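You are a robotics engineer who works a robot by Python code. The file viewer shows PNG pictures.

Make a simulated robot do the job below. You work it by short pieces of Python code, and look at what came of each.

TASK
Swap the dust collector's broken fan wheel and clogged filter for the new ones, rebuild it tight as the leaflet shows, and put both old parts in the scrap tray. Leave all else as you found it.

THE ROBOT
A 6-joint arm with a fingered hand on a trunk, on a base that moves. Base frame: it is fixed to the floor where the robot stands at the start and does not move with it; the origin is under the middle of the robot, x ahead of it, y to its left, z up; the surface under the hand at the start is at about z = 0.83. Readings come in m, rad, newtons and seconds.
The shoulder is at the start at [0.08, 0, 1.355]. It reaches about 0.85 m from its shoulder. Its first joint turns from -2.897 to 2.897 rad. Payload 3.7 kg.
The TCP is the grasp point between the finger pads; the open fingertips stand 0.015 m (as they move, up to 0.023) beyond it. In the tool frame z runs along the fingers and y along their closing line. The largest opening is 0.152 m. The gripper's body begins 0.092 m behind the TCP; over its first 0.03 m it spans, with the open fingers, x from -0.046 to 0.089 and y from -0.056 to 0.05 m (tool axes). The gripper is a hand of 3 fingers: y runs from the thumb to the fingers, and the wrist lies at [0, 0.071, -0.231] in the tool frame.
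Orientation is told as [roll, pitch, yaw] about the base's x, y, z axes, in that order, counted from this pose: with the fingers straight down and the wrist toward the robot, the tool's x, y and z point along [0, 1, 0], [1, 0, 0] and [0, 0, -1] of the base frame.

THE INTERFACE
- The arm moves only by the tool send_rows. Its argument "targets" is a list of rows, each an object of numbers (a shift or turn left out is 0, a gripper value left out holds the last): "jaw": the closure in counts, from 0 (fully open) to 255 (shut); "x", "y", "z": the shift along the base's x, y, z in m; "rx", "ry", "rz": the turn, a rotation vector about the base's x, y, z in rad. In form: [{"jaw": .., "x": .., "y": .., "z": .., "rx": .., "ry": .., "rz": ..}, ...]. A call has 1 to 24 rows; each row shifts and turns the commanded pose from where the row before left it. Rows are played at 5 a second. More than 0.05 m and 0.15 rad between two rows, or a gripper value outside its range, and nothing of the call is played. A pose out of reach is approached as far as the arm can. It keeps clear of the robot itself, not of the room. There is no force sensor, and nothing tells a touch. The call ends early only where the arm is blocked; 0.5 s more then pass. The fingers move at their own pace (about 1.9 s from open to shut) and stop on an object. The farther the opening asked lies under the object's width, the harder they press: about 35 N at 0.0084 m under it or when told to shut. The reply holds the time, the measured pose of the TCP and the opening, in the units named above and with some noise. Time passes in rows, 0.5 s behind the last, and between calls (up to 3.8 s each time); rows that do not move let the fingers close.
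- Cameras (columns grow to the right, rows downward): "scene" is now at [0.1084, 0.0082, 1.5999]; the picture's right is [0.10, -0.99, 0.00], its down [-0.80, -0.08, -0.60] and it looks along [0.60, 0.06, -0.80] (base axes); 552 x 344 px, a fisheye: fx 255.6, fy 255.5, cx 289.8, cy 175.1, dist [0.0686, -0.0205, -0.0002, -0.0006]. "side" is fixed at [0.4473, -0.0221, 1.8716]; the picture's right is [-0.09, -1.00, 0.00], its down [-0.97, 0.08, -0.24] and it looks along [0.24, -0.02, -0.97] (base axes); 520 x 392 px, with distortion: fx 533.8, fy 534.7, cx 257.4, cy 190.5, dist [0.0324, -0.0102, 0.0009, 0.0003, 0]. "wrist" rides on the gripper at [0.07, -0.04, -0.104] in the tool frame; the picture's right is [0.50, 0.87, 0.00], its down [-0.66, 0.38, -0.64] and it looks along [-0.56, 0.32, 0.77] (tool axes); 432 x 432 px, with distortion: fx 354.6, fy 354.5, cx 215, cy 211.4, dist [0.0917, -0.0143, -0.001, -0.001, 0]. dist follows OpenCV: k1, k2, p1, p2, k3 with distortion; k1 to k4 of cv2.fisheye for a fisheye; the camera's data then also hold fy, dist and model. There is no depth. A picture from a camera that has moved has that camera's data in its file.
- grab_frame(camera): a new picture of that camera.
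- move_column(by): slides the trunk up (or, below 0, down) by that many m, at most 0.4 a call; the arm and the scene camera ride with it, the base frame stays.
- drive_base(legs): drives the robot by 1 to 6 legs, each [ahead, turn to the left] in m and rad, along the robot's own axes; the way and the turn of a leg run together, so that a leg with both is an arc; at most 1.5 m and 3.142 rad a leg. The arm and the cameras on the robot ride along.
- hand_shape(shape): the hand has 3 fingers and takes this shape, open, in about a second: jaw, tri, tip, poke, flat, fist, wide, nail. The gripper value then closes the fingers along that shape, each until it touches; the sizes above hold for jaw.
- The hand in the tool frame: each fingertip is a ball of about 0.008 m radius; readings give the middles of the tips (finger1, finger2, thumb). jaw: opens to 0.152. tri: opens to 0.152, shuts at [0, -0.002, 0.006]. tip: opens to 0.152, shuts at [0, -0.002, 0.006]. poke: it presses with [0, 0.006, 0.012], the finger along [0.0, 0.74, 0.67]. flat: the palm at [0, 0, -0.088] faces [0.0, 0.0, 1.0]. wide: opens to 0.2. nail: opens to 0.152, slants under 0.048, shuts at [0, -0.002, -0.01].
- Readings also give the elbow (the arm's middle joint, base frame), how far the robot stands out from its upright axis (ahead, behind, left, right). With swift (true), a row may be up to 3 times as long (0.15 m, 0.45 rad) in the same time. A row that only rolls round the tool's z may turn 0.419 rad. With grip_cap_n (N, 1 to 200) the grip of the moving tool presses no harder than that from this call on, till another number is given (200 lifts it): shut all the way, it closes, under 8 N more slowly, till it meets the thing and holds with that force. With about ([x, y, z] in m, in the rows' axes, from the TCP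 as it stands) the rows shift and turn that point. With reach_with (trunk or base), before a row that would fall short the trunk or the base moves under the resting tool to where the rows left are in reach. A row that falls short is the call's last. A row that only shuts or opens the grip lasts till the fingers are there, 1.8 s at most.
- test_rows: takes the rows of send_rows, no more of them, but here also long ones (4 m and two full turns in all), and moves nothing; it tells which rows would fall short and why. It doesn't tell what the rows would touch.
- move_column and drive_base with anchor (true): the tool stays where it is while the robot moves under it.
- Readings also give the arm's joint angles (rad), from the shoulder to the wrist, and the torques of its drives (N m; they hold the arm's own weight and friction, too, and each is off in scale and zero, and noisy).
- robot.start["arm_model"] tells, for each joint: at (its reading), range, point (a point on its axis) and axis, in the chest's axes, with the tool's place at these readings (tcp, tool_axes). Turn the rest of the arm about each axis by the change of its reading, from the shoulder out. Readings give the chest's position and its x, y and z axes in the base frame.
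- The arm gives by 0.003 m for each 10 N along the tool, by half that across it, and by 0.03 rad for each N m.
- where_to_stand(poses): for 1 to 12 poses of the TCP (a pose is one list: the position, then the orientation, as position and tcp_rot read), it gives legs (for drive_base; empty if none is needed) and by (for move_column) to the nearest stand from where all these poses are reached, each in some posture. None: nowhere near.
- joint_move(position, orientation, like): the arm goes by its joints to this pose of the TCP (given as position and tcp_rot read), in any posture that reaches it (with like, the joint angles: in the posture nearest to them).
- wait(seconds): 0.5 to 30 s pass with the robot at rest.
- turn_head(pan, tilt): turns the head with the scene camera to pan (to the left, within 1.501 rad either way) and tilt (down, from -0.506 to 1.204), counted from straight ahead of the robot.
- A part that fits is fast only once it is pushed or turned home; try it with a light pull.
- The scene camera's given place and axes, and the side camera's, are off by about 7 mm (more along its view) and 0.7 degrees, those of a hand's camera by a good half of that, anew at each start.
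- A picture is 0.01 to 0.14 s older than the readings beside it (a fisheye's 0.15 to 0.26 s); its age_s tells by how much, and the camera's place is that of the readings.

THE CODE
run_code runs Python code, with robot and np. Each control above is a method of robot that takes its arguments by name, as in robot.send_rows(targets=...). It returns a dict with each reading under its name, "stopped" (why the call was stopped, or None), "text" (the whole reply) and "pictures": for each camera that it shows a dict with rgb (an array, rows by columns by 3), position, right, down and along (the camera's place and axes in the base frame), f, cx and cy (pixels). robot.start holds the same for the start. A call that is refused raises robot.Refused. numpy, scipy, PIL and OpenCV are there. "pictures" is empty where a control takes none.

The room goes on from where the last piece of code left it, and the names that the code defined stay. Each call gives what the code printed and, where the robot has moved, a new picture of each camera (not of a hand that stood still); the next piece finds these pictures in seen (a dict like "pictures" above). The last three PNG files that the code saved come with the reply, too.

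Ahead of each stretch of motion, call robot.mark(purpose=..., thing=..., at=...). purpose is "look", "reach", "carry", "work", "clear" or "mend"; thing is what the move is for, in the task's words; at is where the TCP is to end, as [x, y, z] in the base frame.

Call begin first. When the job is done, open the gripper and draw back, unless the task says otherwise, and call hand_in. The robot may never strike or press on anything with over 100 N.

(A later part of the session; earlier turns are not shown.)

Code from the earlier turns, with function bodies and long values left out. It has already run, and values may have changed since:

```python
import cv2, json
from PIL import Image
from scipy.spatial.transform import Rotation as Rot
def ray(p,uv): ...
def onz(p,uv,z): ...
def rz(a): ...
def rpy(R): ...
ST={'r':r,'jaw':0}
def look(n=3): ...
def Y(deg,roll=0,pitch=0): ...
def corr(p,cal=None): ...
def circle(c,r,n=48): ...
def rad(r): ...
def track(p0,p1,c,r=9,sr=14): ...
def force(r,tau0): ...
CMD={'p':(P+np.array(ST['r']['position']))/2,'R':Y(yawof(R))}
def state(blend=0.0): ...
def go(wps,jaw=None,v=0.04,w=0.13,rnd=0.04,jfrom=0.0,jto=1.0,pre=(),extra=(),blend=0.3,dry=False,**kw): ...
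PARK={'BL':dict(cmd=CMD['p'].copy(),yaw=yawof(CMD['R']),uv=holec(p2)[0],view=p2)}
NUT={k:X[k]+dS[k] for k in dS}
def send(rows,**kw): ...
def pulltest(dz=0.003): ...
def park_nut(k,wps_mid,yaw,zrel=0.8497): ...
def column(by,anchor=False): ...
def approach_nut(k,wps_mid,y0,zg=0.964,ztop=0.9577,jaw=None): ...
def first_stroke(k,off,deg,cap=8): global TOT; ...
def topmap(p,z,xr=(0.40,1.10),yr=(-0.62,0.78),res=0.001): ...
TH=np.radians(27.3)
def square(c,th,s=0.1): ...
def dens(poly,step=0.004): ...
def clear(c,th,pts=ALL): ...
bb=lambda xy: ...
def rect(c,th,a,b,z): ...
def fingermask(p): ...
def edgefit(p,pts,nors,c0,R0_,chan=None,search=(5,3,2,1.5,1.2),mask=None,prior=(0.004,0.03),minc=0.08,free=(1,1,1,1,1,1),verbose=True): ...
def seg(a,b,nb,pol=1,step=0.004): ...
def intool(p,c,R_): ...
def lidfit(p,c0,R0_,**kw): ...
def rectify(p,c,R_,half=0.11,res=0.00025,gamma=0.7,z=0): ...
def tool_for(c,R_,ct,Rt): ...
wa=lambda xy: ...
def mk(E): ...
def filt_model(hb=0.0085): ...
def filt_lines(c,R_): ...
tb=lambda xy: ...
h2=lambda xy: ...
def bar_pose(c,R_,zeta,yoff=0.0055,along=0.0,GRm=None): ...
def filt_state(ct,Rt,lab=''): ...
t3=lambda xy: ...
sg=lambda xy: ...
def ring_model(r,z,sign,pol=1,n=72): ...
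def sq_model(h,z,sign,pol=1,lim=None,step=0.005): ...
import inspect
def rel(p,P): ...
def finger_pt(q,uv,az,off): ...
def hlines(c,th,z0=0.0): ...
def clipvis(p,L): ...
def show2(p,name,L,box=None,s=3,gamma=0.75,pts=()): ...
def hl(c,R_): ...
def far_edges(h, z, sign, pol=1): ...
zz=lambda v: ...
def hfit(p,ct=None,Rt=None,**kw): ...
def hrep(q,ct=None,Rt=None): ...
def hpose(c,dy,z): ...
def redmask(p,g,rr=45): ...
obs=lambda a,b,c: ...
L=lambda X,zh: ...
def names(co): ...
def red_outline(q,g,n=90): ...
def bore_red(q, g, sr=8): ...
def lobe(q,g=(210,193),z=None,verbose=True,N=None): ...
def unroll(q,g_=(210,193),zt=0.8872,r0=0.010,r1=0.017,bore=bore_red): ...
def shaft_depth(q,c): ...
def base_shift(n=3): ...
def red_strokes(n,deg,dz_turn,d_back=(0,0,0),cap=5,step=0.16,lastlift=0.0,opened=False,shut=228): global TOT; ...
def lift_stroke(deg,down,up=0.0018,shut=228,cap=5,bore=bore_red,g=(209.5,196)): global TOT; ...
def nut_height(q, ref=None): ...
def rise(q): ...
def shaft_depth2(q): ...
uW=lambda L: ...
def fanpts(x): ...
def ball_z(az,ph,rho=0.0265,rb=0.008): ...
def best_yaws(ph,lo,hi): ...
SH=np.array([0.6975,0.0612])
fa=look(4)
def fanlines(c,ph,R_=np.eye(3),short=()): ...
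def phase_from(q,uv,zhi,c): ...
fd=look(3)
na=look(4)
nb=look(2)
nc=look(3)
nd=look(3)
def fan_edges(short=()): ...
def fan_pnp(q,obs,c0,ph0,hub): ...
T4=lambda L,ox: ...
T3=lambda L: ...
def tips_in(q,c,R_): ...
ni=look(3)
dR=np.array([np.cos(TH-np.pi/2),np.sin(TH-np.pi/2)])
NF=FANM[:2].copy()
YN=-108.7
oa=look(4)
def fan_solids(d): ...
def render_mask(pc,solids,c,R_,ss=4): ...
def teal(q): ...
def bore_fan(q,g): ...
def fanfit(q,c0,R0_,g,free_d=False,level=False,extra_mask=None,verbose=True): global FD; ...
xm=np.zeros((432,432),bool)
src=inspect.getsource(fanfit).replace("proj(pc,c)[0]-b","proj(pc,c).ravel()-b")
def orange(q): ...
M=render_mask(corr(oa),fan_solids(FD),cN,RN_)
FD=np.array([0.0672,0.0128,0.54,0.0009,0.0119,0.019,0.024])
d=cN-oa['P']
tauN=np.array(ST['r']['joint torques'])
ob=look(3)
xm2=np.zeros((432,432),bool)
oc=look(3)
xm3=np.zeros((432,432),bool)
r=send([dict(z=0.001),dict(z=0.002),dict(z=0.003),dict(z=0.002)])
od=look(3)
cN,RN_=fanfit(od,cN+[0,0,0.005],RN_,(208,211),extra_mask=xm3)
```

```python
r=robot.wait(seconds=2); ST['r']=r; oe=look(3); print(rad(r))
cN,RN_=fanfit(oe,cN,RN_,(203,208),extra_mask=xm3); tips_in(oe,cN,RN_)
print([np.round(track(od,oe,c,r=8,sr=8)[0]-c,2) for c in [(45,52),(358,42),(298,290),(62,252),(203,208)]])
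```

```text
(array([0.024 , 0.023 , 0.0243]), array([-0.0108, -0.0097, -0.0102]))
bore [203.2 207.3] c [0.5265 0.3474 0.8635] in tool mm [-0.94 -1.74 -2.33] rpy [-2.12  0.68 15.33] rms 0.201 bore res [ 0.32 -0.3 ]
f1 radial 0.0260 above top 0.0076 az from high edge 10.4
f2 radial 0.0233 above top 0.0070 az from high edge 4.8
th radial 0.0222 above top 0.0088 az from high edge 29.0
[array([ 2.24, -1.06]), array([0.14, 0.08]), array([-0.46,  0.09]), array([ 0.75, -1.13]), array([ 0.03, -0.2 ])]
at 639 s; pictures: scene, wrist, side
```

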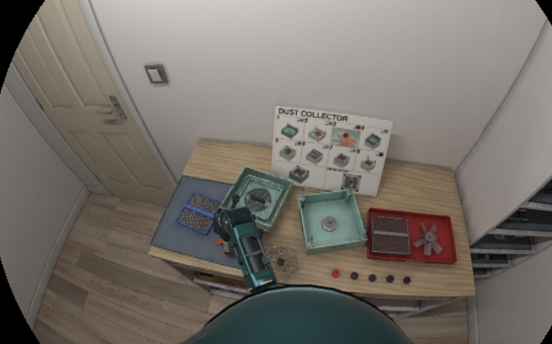

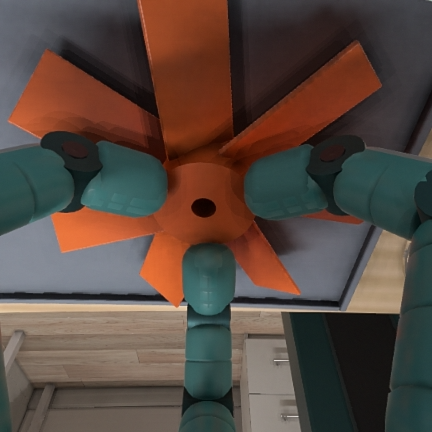

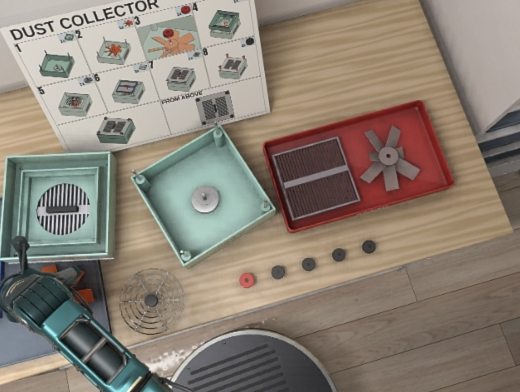

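```python
prev=oe
for i in range(2):
    r=robot.wait(seconds=2.5); ST['r']=r; q=look(3); print(r['t'],rad(r))
    cN,RN_=fanfit(q,cN,RN_,(203,208),extra_mask=xm3); tips_in(q,cN,RN_)
    print([np.round(track(prev,q,c,r=8,sr=8)[0]-c,2) for c in [(47,51),(358,42),(298,290),(62,251),(203,208)]]); prev=q
of=q
```

```text
641.8 (array([0.024 , 0.023 , 0.0243]), array([-0.0108, -0.0097, -0.0102]))
bore [203.2 207.3] c [0.5265 0.3474 0.8634] in tool mm [-0.91 -1.77 -2.39] rpy [-2.18  1.13 15.34] rms 0.201 bore res [ 0.29 -0.32]
f1 radial 0.0259 above top 0.0076 az from high edge 10.2
f2 radial 0.0234 above top 0.0068 az from high edge 4.8
th radial 0.0222 above top 0.0088 az from high edge 29.2
[array([0.75, 0.04]), array([-0.24, -0.17]), array([-0.25,  0.03]), array([0.33, 0.29]), array([-0.04,  0.04])]
644.3 (array([0.024 , 0.023 , 0.0243]), array([-0.0108, -0.0097, -0.0102]))
bore [203.2 207.3] c [0.5265 0.3474 0.8634] in tool mm [-0.91 -1.77 -2.39] rpy [-2.19  1.13 15.34] rms 0.201 bore res [ 0.29 -0.31]
f1 radial 0.0259 above top 0.0076 az from high edge 10.2
f2 radial 0.0234 above top 0.0068 az from high edge 4.8
th radial 0.0222 above top 0.0088 az from high edge 29.2
[array([ 0.01, -0.01]), array([-0.03,  0.01]), array([-0.01, -0.07]), array([0.05, 0.  ]), array([-0.01, -0.03])]
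at 644 s; pictures: scene, wrist, side
```

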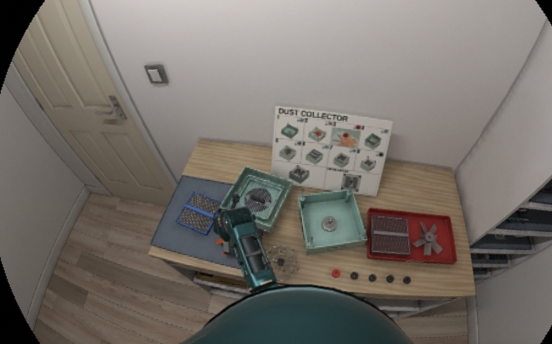

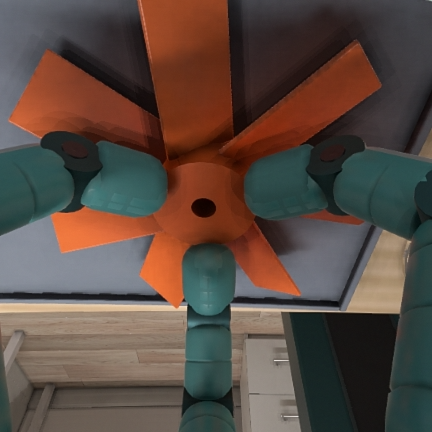

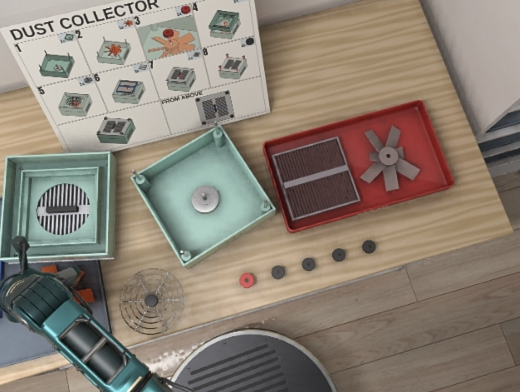

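```python
ctF,RtF=intool(of,cN,RN_)
# shaft tip from the views with the old fan
obsS=[]
for q,g_ in ((fa,(209.1,186.3)),(na,(209,167.7)),(nb,(207.2,217)),(nc,(208.4,225.6)),(nd,(208.8,232)),(fd,(210.5,189.6))):
    G=q['fl'].mean(2); y0,x0=int(g_[1]),int(g_[0]); w=G[y0-11:y0+12,x0-12:x0+13]; m=w>(w.max()*0.88); yy,xx=np.nonzero(m); u=np.array([xx.mean()+x0-12,yy.mean()+y0-11]); obsS.append((corr(q),u)); print(u.round(1),onz(corr(q),u,0.8853),q['P'])
SHT=np.mean([onz(a,b,0.8853) for a,b in obsS],0); print(SHT)
def level_R(Rtool_,Rt):
    n=(Rtool_@Rt)[:,2]; ax=np.cross(n,[0,0,1]); return Rot.from_rotvec(ax/np.linalg.norm(ax)*np.arcsin(np.linalg.norm(ax))).as_matrix()@Rtool_
Rg=level_R(Y(-148.4),RtF); Pg=np.array([SHT[0],SHT[1],0.8853+0.024+0.008])-Rg@ctF; print(Pg,rpy(Rg))
dL=-dR; c0=CMD['p']
wp=[((c0[0],c0[1],0.915),Y(-110)),((c0[0]+0.012,c0[1]-0.02,0.936),Y(-113)),((*(SH+0.125*dL),0.936),Y(-131)),((*(Pg[:2]+0.012*dL),0.936),Rg),(Pg,Rg)]
poses=go(wp,v=0.02,w=0.08,rnd=0.012,dry=True)
print(min(min(np.linalg.norm(a[:2]-np.array(NUT[k][:2])) for k in NUT) for a,b in poses)); print(np.array([a for a,b in poses])[-6:])
```

```text
[208.1 185.7] [0.6971 0.061  0.8853] [0.6967 0.0607 0.8959]
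[208.5 167.6] [0.6988 0.0622 0.8853] [0.6971 0.0624 0.9068]
[206.4 217.2] [0.6983 0.063  0.8853] [0.6973 0.0627 0.8766]
[206.3 225.2] [0.6978 0.0626 0.8853] [0.6977 0.0618 0.8735]
[205.8 231.3] [0.6983 0.0607 0.8853] [0.6971 0.0604 0.8692]
[210.1 189.5] [0.6993 0.0614 0.8853] [0.6983 0.0622 0.8922]
[0.6983 0.0618 0.8853]
[0.6973 0.0602 0.9148] [-0.0063  0.0462 -2.5902]
23 #######################
0.08557319104408578
[[0.6705 0.1126 0.936 ]
 [0.6798 0.0945 0.936 ]
 [0.689  0.0765 0.936 ]
 [0.6939 0.0669 0.9282]
 [0.6962 0.0624 0.9193]
 [0.6973 0.0602 0.9148]]
at 644 s; pictures: none, as the robot has not moved
```

```python
man=[(fa,(208.7,185.9)),(na,(208.6,167.6)),(nb,(206.9,217.1)),(nc,(208.4,225.6)),(nd,(208.6,231.9)),(fd,(210.3,189.6))]
XS=np.array([onz(corr(q),u,0.8853) for q,u in man]); print(XS); SHT=XS.mean(0); print(SHT)
Pg=np.array([SHT[0],SHT[1],0.8853+0.024+0.008])-Rg@ctF
wp[-1]=(Pg,Rg); wp[-2]=((*(Pg[:2]+0.012*dL),0.936),Rg)
go(wp,v=0.02,w=0.08,rnd=0.012,blend=0); og=look(4); print(rad(ST['r']))
cN,RN_=fanfit(og,og['P']+og['R']@ctF,og['R']@RtF,(203,207),extra_mask=xm3); tips_in(og,cN,RN_)
print('hub bottom',cN+RN_@[0,0,-0.024],'shaft',SHT)
show2(og,'a.png',[circle(SHT,0.0032),circle((SHT[0],SHT[1],0.845),0.028)],s=3,gamma=0.7);
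```

```text
[[0.6969 0.0609 0.8853]
 [0.6987 0.0622 0.8853]
 [0.6983 0.0628 0.8853]
 [0.6973 0.0621 0.8853]
 [0.6976 0.06   0.8853]
 [0.6992 0.0614 0.8853]]
[0.698  0.0616 0.8853]
t 649.4 cmd [0.697  0.06   0.9148] yaw -148.4 err mm [-1.1  0.8  0.1] deg [ 0.18  0.04 -0.08] gap 0.0311 h 1.4275 q [0.319, 0.234, 0.0, 1.618, 0.435, -1.241, 2.515]
(array([0.024 , 0.0224, 0.0243]), array([-0.0097, -0.0101, -0.0102]))
bore [202.7 205.6] c [0.6971 0.0636 0.916 ] in tool mm [-1.06 -1.97 -1.64] rpy [  0.02   0.02 -24.12] rms 0.129 bore res [0.22 0.26]
f1 radial 0.0262 above top 0.0072 az from high edge 10.8
f2 radial 0.0226 above top 0.0080 az from high edge 1.8
th radial 0.0219 above top 0.0096 az from high edge 28.7
hub bottom [0.6971 0.0636 0.892 ] shaft [0.698  0.0616 0.8853]
at 649 s; pictures: scene, wrist, side, a.png
```

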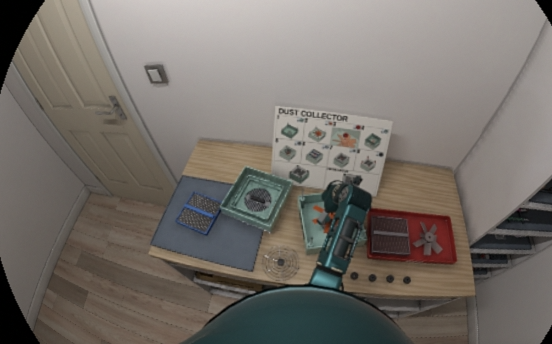

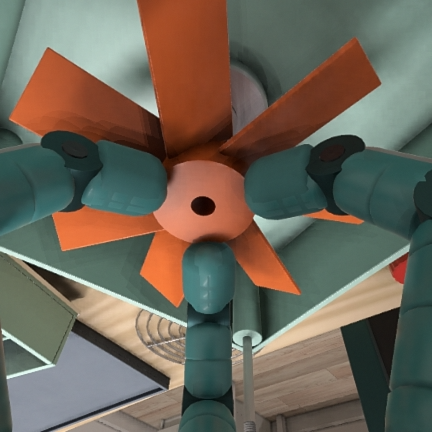

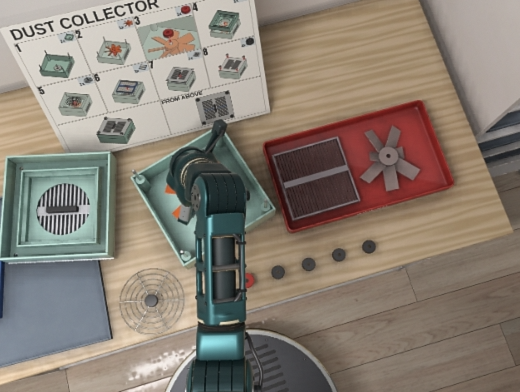

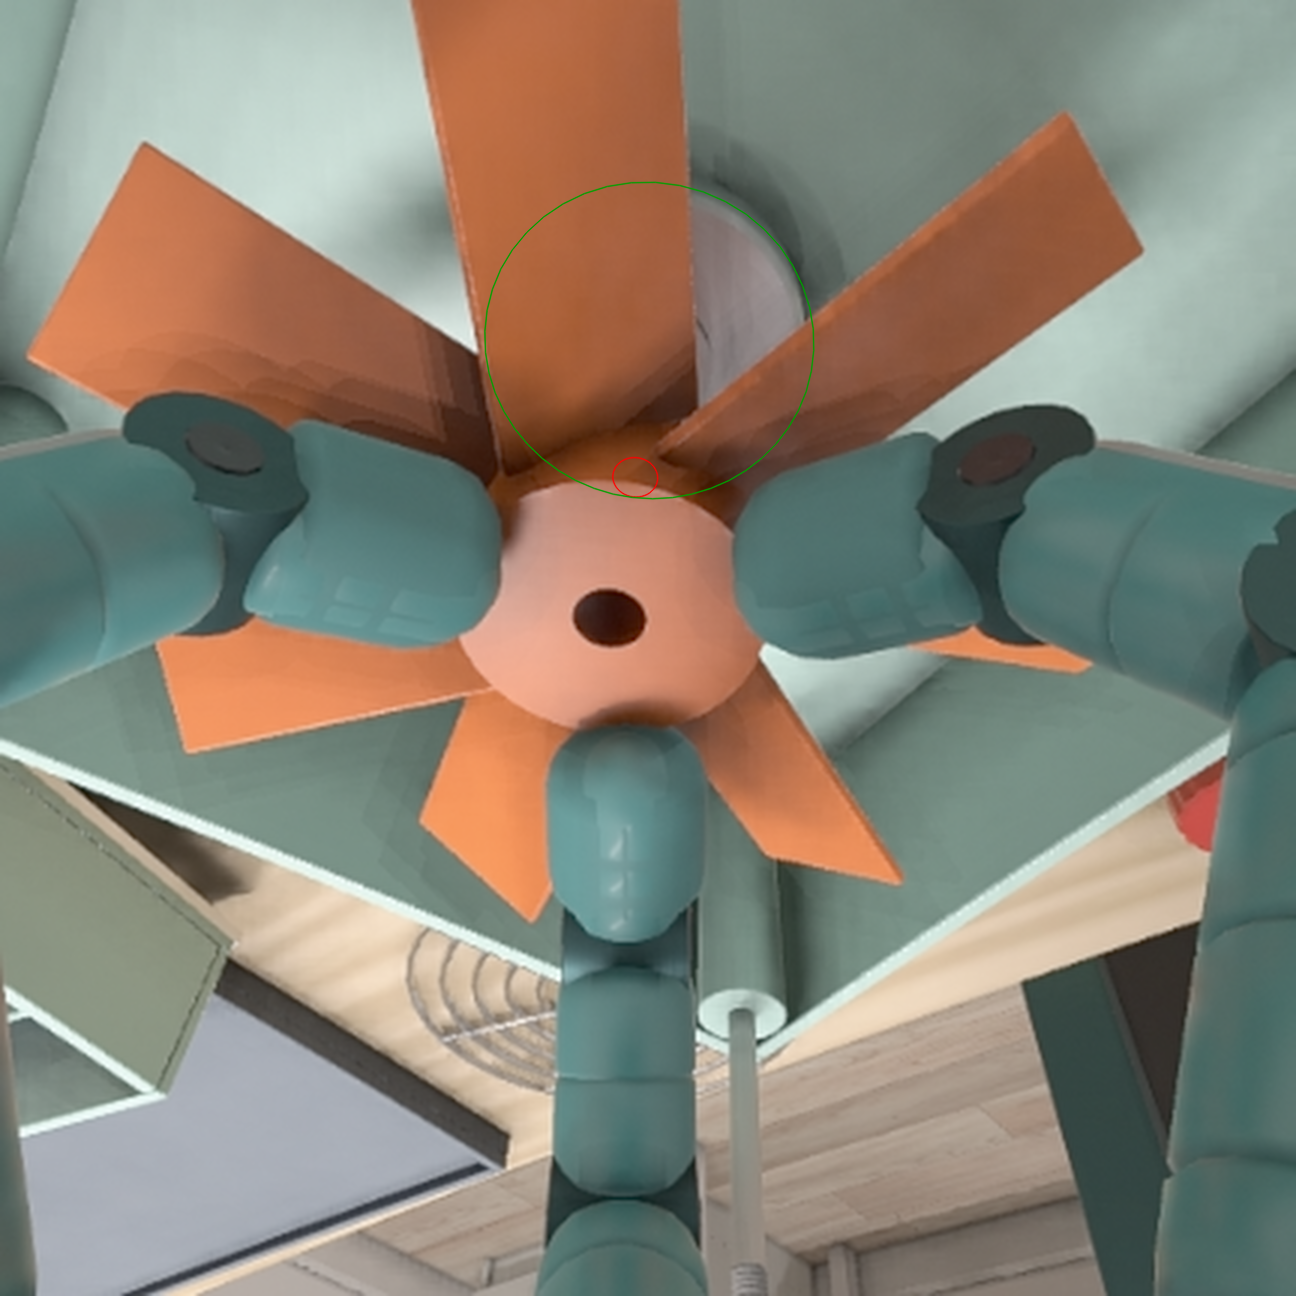

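```python
def bl_(c,R_,zd=0.845,rd_=0.028):
    L=[rect((0,0),0,0.1,0.1,0.896-0.8853),rect((0,0),0,0.097,0.097,0.896-0.8853),rect((0,0),0,0.097,0.097,0.835-0.8853),circle((-0.086,0.086,0.896-0.8853),0.009),circle((0,0,zd-0.8853),rd_),circle((0,0,0),0.0032),np.linspace((-0.086,0.086,0.011),(-0.086,0.086,0.069),10)]
    return [np.array(c)+l@R_.T for l in L]
Image.fromarray(np.hstack([show2(q,None,bl_(SHT,rz(TH)),s=2.2,gamma=0.7) for q in (na,ni)])).save('a.png')
show2(ni,'b.png',bl_(SHT,rz(TH)),box=(140,30,300,170),s=7,gamma=0.7);
```

```text
at 649 s; pictures: a.png, b.png
```

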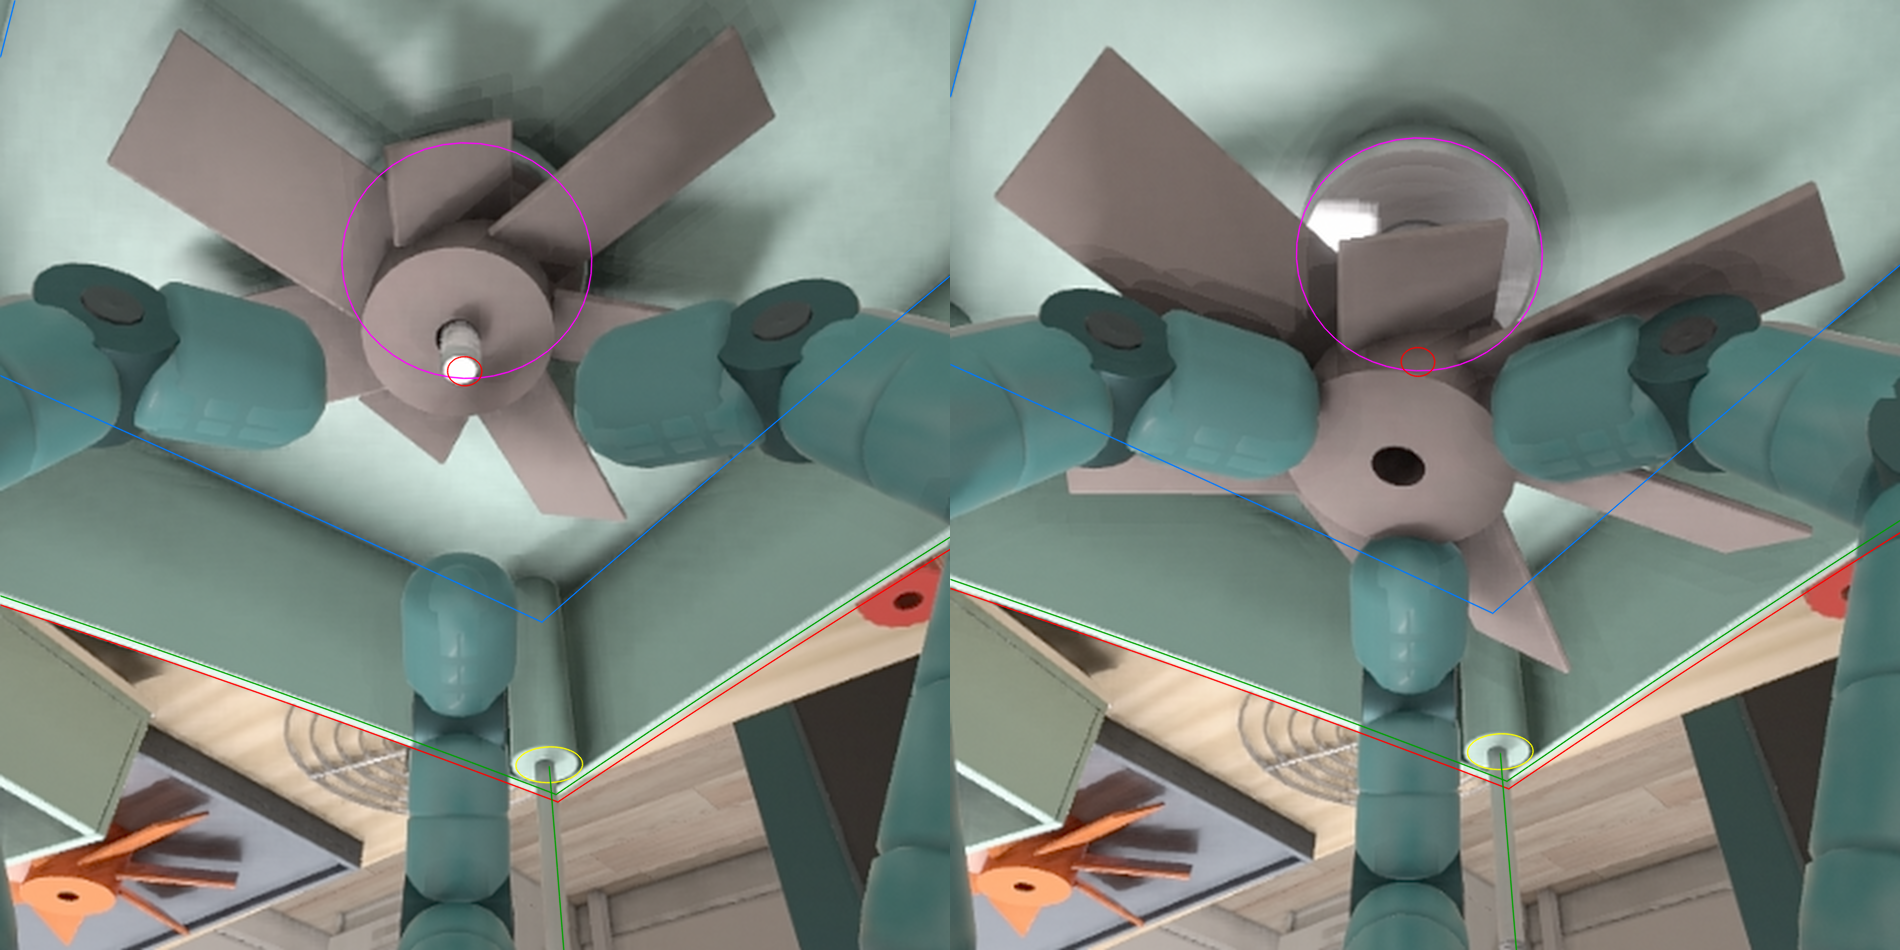

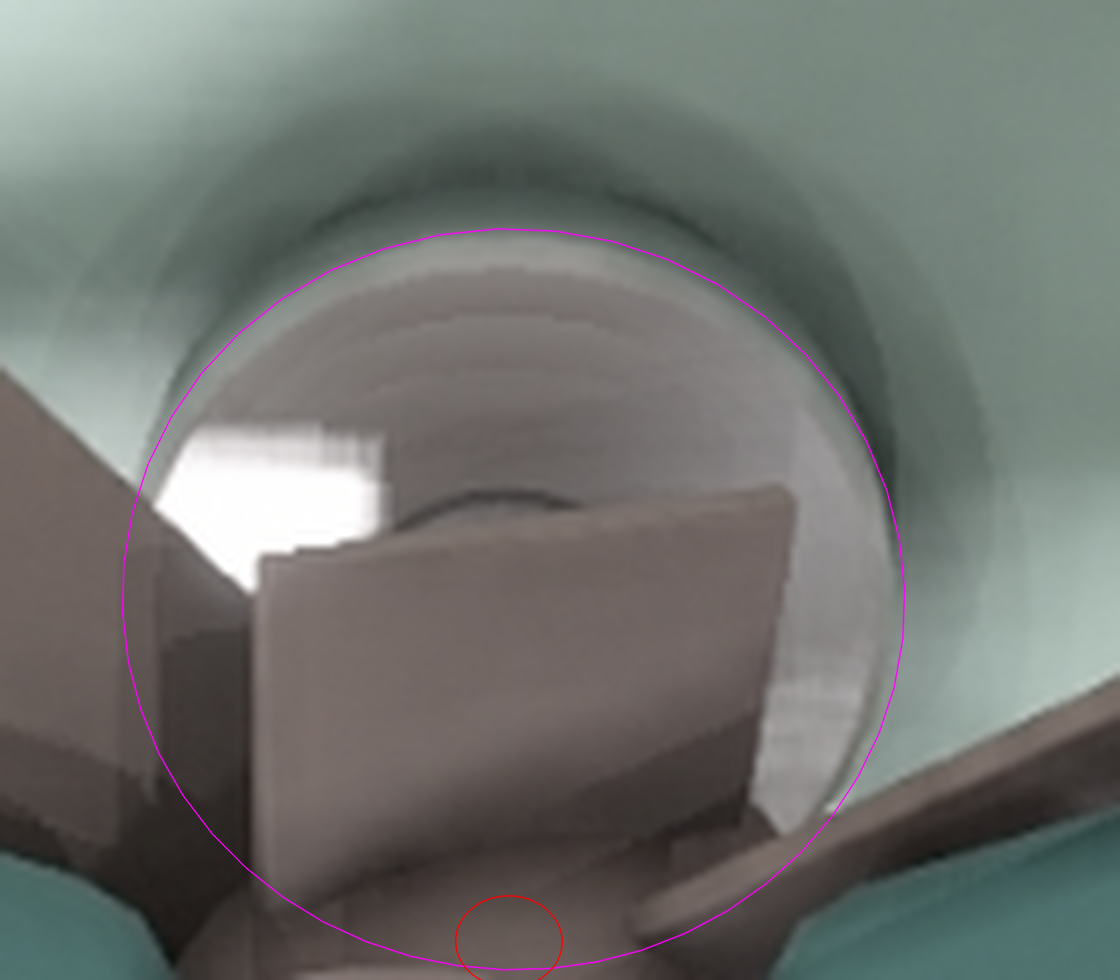

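```python
zr=0.896-0.8853
post=[(np.array(a)+[-0.086,0.086,0],b) for a,b in ring_model(0.0086,zr,-1,1,40)]
BE=mk(far_edges(0.097,zr,1)+far_edges(0.1,zr,-1)+post)
def occl(q):
    f=q['fl']; m=(f[...,1]>f[...,0]*1.33)&(f[...,2]>f[...,0]*1.3); return cv2.dilate(m.astype(np.uint8),np.ones((7,7)))>0
def basefit(q,prior=(0.0012,0.003)):
    return edgefit(q,*BE,SHT.copy(),rz(TH),mask=occl(q),search=(3.5,2.5,1.5,1.2),prior=prior,minc=0.06,verbose=False)
res=[]
for q,u in man:
    c,R_=basefit(q); d=ray(corr(q),np.array(u))[0]; o=corr(q)['position']; n=R_[:,2]; Xs=o+d*((c-o)@n)/(d@n); v=rz(TH)@R_.T@(Xs-c); res.append(v)
    print((c-SHT)*1000,Rot.from_matrix(R_).as_euler('xyz',degrees=True).round(2),'shaft in base mm',(v*1000).round(2))
vS=np.mean(res,0)
def hub_err(q,cN,RN_):
    c,R_=basefit(q); hb=cN+RN_@[0,0,-0.024]; v=rz(TH)@R_.T@(hb-c); print('base',((c-SHT)*1000).round(2),Rot.from_matrix(R_).as_euler('xyz',degrees=True).round(2),'hub bottom - shaft mm',((v-vS)*1000).round(2),' by readings',((hb-SHT)*1000).round(2)); return v-vS,c,R_
eH,c_,R__=hub_err(og,cN,RN_)
cb,Rb=basefit(ni)
Image.fromarray(np.hstack([show2(og,None,bl_(c_,R__),box=(130,30,330,432),s=4,gamma=0.7),show2(ni,None,bl_(cb,Rb),box=(130,30,330,432),s=4,gamma=0.7)])).save('a.png')
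```

```text
[ 0.3836 -1.0083  0.0971] [ 0.1   0.16 27.3 ] shaft in base mm [-1.39  0.27  0.  ]
[ 0.351   1.3115 -1.2588] [ 0.14  0.14 27.27] shaft in base mm [-0.32 -0.3  -0.  ]
[ 0.2678  1.1766 -0.9049] [ 0.58  0.25 27.3 ] shaft in base mm [-0.65  0.5  -0.  ]
[ 0.0731  0.1099 -0.159 ] [ 0.57  0.17 27.33] shaft in base mm [-0.88  0.48  0.  ]
[ 0.07   -1.5737 -1.1195] [ 0.5   0.31 27.35] shaft in base mm [-1.35  0.57  0.  ]
[-0.2443  0.5821 -2.4225] [ 0.73  0.23 27.3 ] shaft in base mm [-0.16  0.11  0.  ]
base [ 0.37  1.4  -2.69] [ 0.18  0.12 27.32] hub bottom - shaft mm [-0.55  0.38  9.33]  by readings [-0.94  2.04  6.65]
at 649 s; pictures: a.png
```

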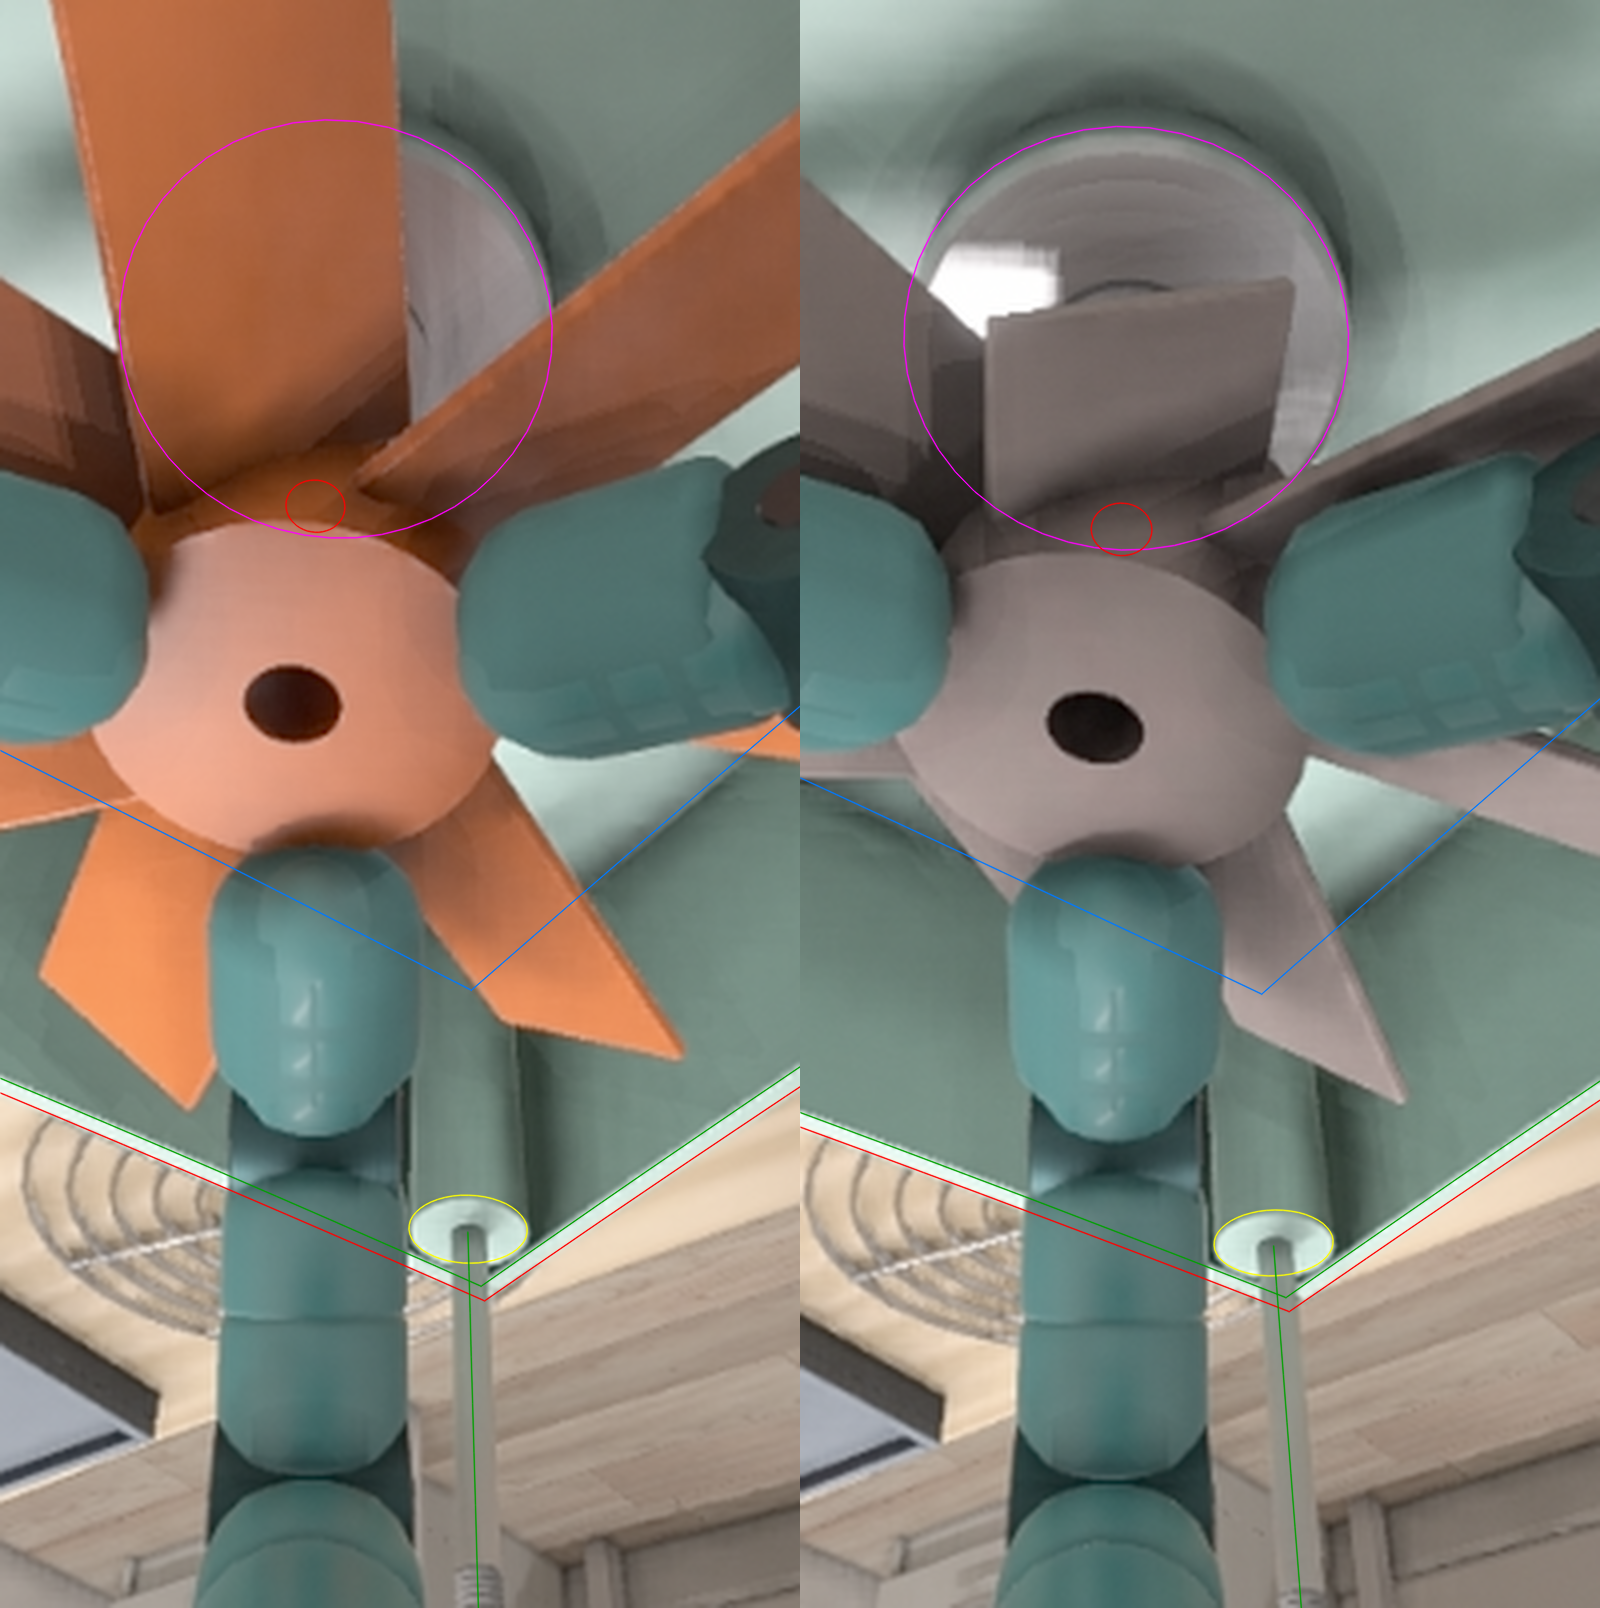

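```python
robot.mark(purpose='work',thing='new fan wheel: slide onto the shaft',at=[0.6977,0.0593,0.872])
tauN=np.array(ST['r']['joint torques'])
r=send([dict(x=0.0004,y=-0.0004,z=-0.002),dict(x=0.0003,y=-0.0003,z=-0.003),dict(z=-0.003),dict(z=-0.0025),dict(z=-0.002),dict(z=-0.001)]); state(); print(rad(r),force(r,tauN)[0]); oh=look(3)
ctF,RtF=intool(og,cN,RN_)
cN,RN_=fanfit(oh,oh['P']+oh['R']@ctF,oh['R']@RtF,(203,207),extra_mask=xm3); tips_in(oh,cN,RN_); eH,c_,R__=hub_err(oh,cN,RN_)
show2(oh,'a.png',[],s=2.5,gamma=0.7);
```

```text
t 651.1 cmd [0.6977 0.0593 0.9013] yaw -148.4 err mm [0.7 0.7 0.5] deg [ 0.1   0.05 -0.01] gap 0.0311 h 1.4275 q [0.321, 0.232, 0.0, 1.567, 0.443, -1.196, 2.489]
(array([0.024 , 0.0224, 0.0243]), array([-0.0097, -0.0101, -0.0102])) [ 0.1408 -0.1917 -0.3536]
bore [202.7 205.6] c [0.6991 0.0619 0.9038] in tool mm [-0.92 -2.03 -1.83] rpy [ -0.32   0.99 -24.03] rms 0.162 bore res [0.26 0.18]
f1 radial 0.0261 above top 0.0071 az from high edge 10.2
f2 radial 0.0229 above top 0.0074 az from high edge 1.7
th radial 0.0217 above top 0.0097 az from high edge 29.3
base [ 0.3   0.39 -1.37] [ 0.31  0.25 27.33] hub bottom - shaft mm [ 1.11 -0.25 -4.15]  by readings [ 0.6   0.43 -5.52]
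at 651 s; pictures: scene, wrist, side, a.png
```

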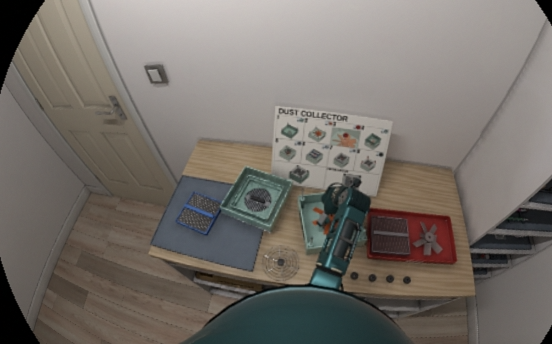

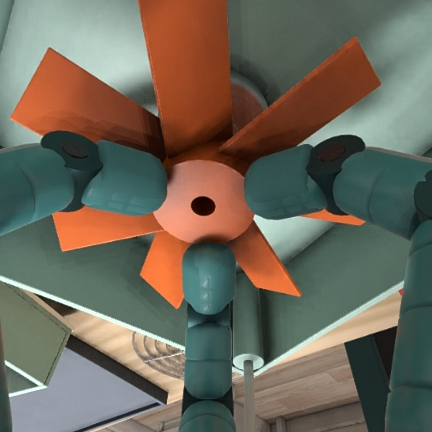

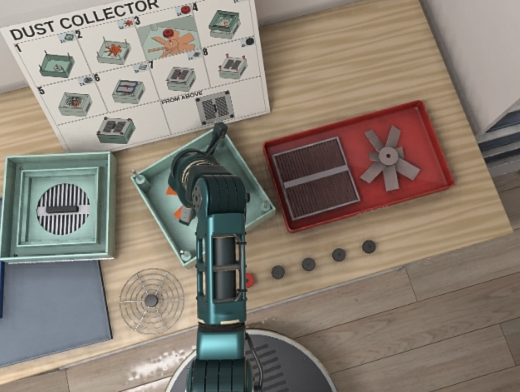

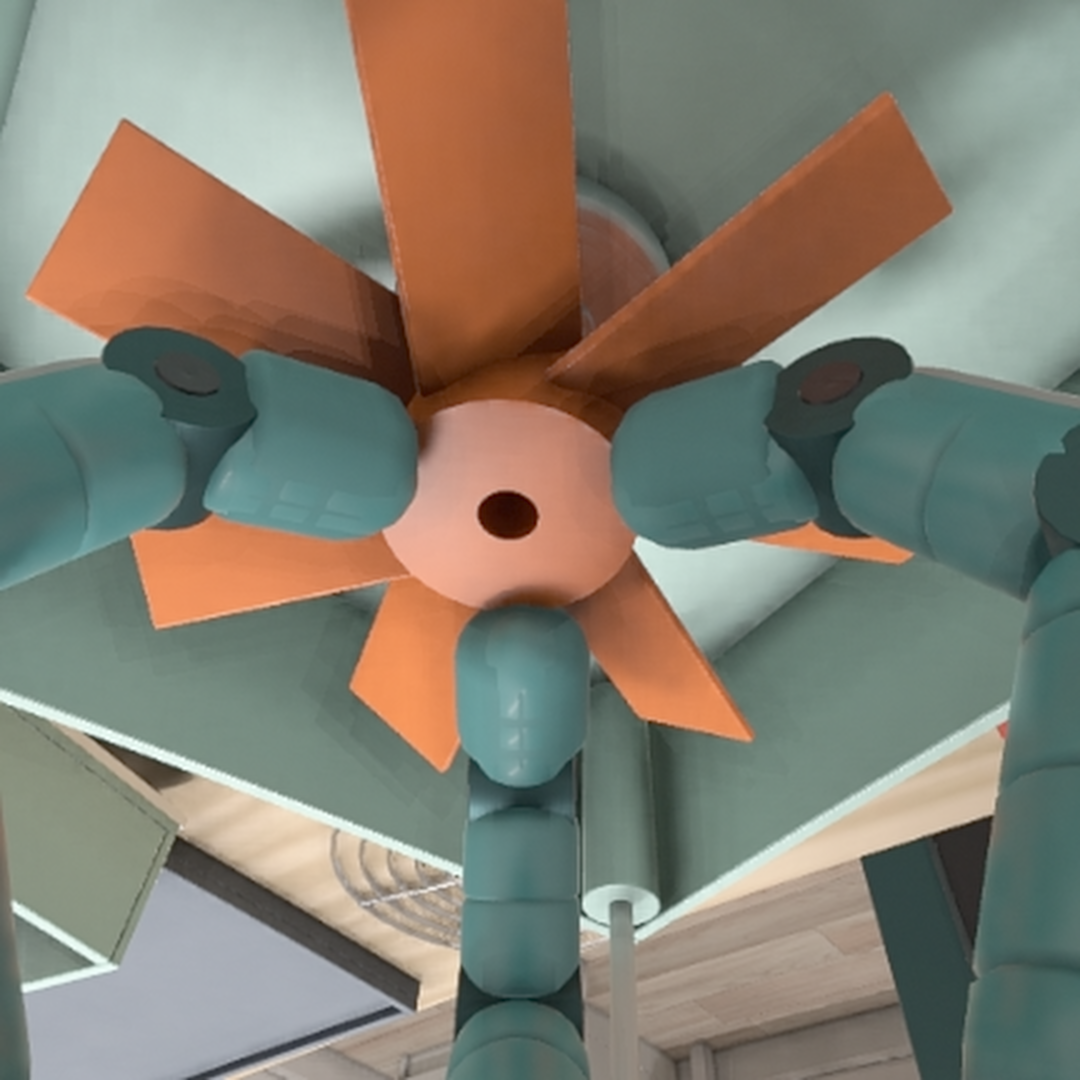

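```python
r=send([dict(x=-0.0006,z=-0.002),dict(z=-0.004),dict(z=-0.006),dict(z=-0.006),dict(z=-0.005),dict(z=-0.004),dict(z=-0.0025),dict(z=-0.001)]); state(); print(rad(r),force(r,tauN)[0]); oi=look(3)
show2(oi,'a.png',[],s=2.5,gamma=0.7);
```

```text
t 653.2 cmd [0.6971 0.0593 0.8708] yaw -148.4 err mm [-0.1  1.2  1.4] deg [0.11 0.03 0.03] gap 0.0312 h 1.4275 q [0.321, 0.227, 0.0, 1.461, 0.466, -1.094, 2.435]
(array([0.024 , 0.023 , 0.0243]), array([-0.0097, -0.0112, -0.0102])) [-0.9697 -0.185   0.4474]
at 653 s; pictures: scene, wrist, side, a.png
```

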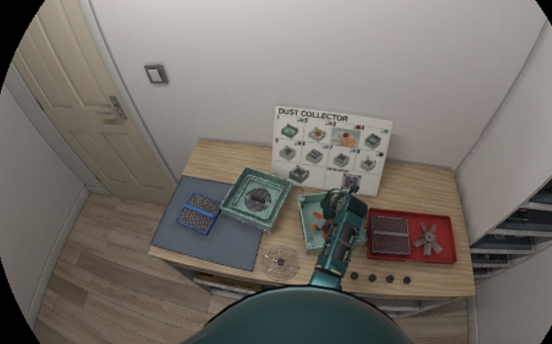

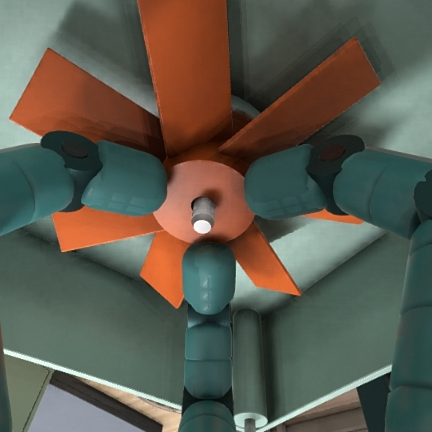

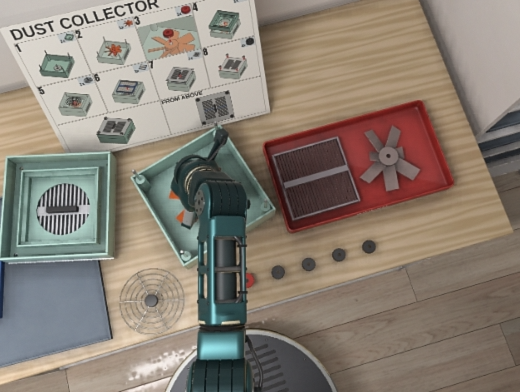

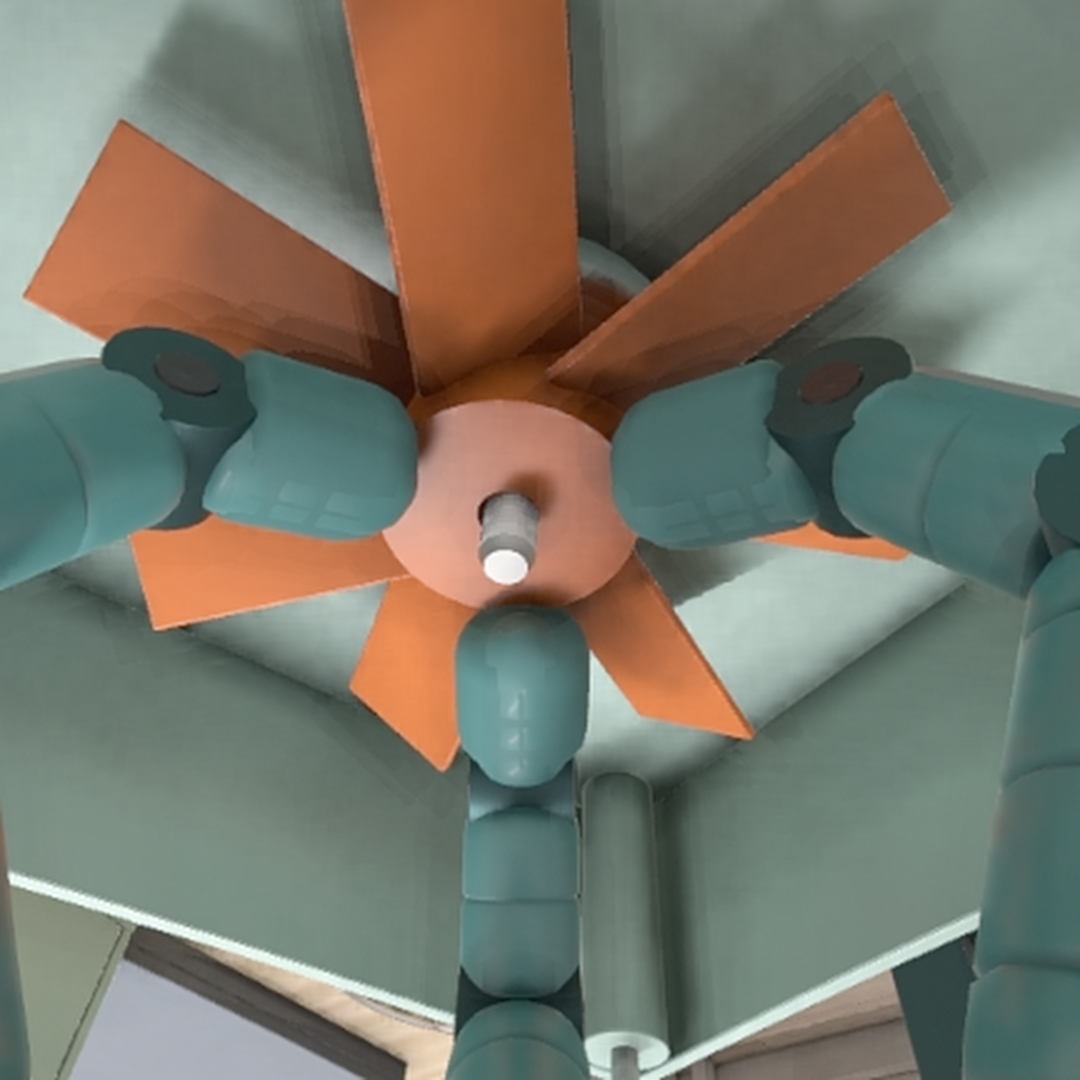

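```python
robot.mark(purpose='clear',thing='new fan wheel',at=[0.6975,0.061,0.94])
send([dict(jaw=176)]); oj=look(3)
go([((0.6975,0.061,0.94),Y(-145))],v=0.03,blend=0.3); ok_=look(3)
r=robot.hand_shape(shape='jaw'); ST['r']=r; ST['jaw']=0
s=PARK['red']['cmd']; YR=-130
robot.mark(purpose='reach',thing='red nut',at=[float(s[0]),float(s[1]),0.847])
wp=[((s[0]+0.03,s[1]+0.013,0.985),Y(-133)),((s[0],s[1],0.93),Y(YR)),((s[0],s[1],0.865),Y(YR))]
poses=go(wp,v=0.03,rnd=0.02,dry=True)
for a,b in poses: print(a)
Image.fromarray(np.hstack([show2(q,None,[],s=2,gamma=0.8) for q in (oj,ok_)])).save('a.png')
```

```text
t 655.5 cmd [0.6975 0.061  0.94  ] yaw -145.0 err mm [-0.3  0.5  0.8] deg [ 0.27 -0.13 -0.3 ] gap 0.0484 h 1.4275 q [0.307, 0.283, 0.0, 1.656, 0.419, -1.37, 2.519]
13 #############
[0.6913 0.0585 0.9423]
[0.6789 0.0534 0.9464]
[0.6603 0.0456 0.9526]
[0.6356 0.0353 0.9609]
[0.6109 0.025  0.9691]
[0.5861 0.0146 0.9773]
[0.5628 0.0049 0.9815]
[ 0.5489 -0.0011  0.9589]
[ 0.5359 -0.0068  0.9345]
[ 0.5331 -0.008   0.9072]
[ 0.5331 -0.008   0.8861]
[ 0.5331 -0.008   0.872 ]
[ 0.5331 -0.008   0.865 ]
at 657 s; pictures: scene, wrist, side, a.png
```

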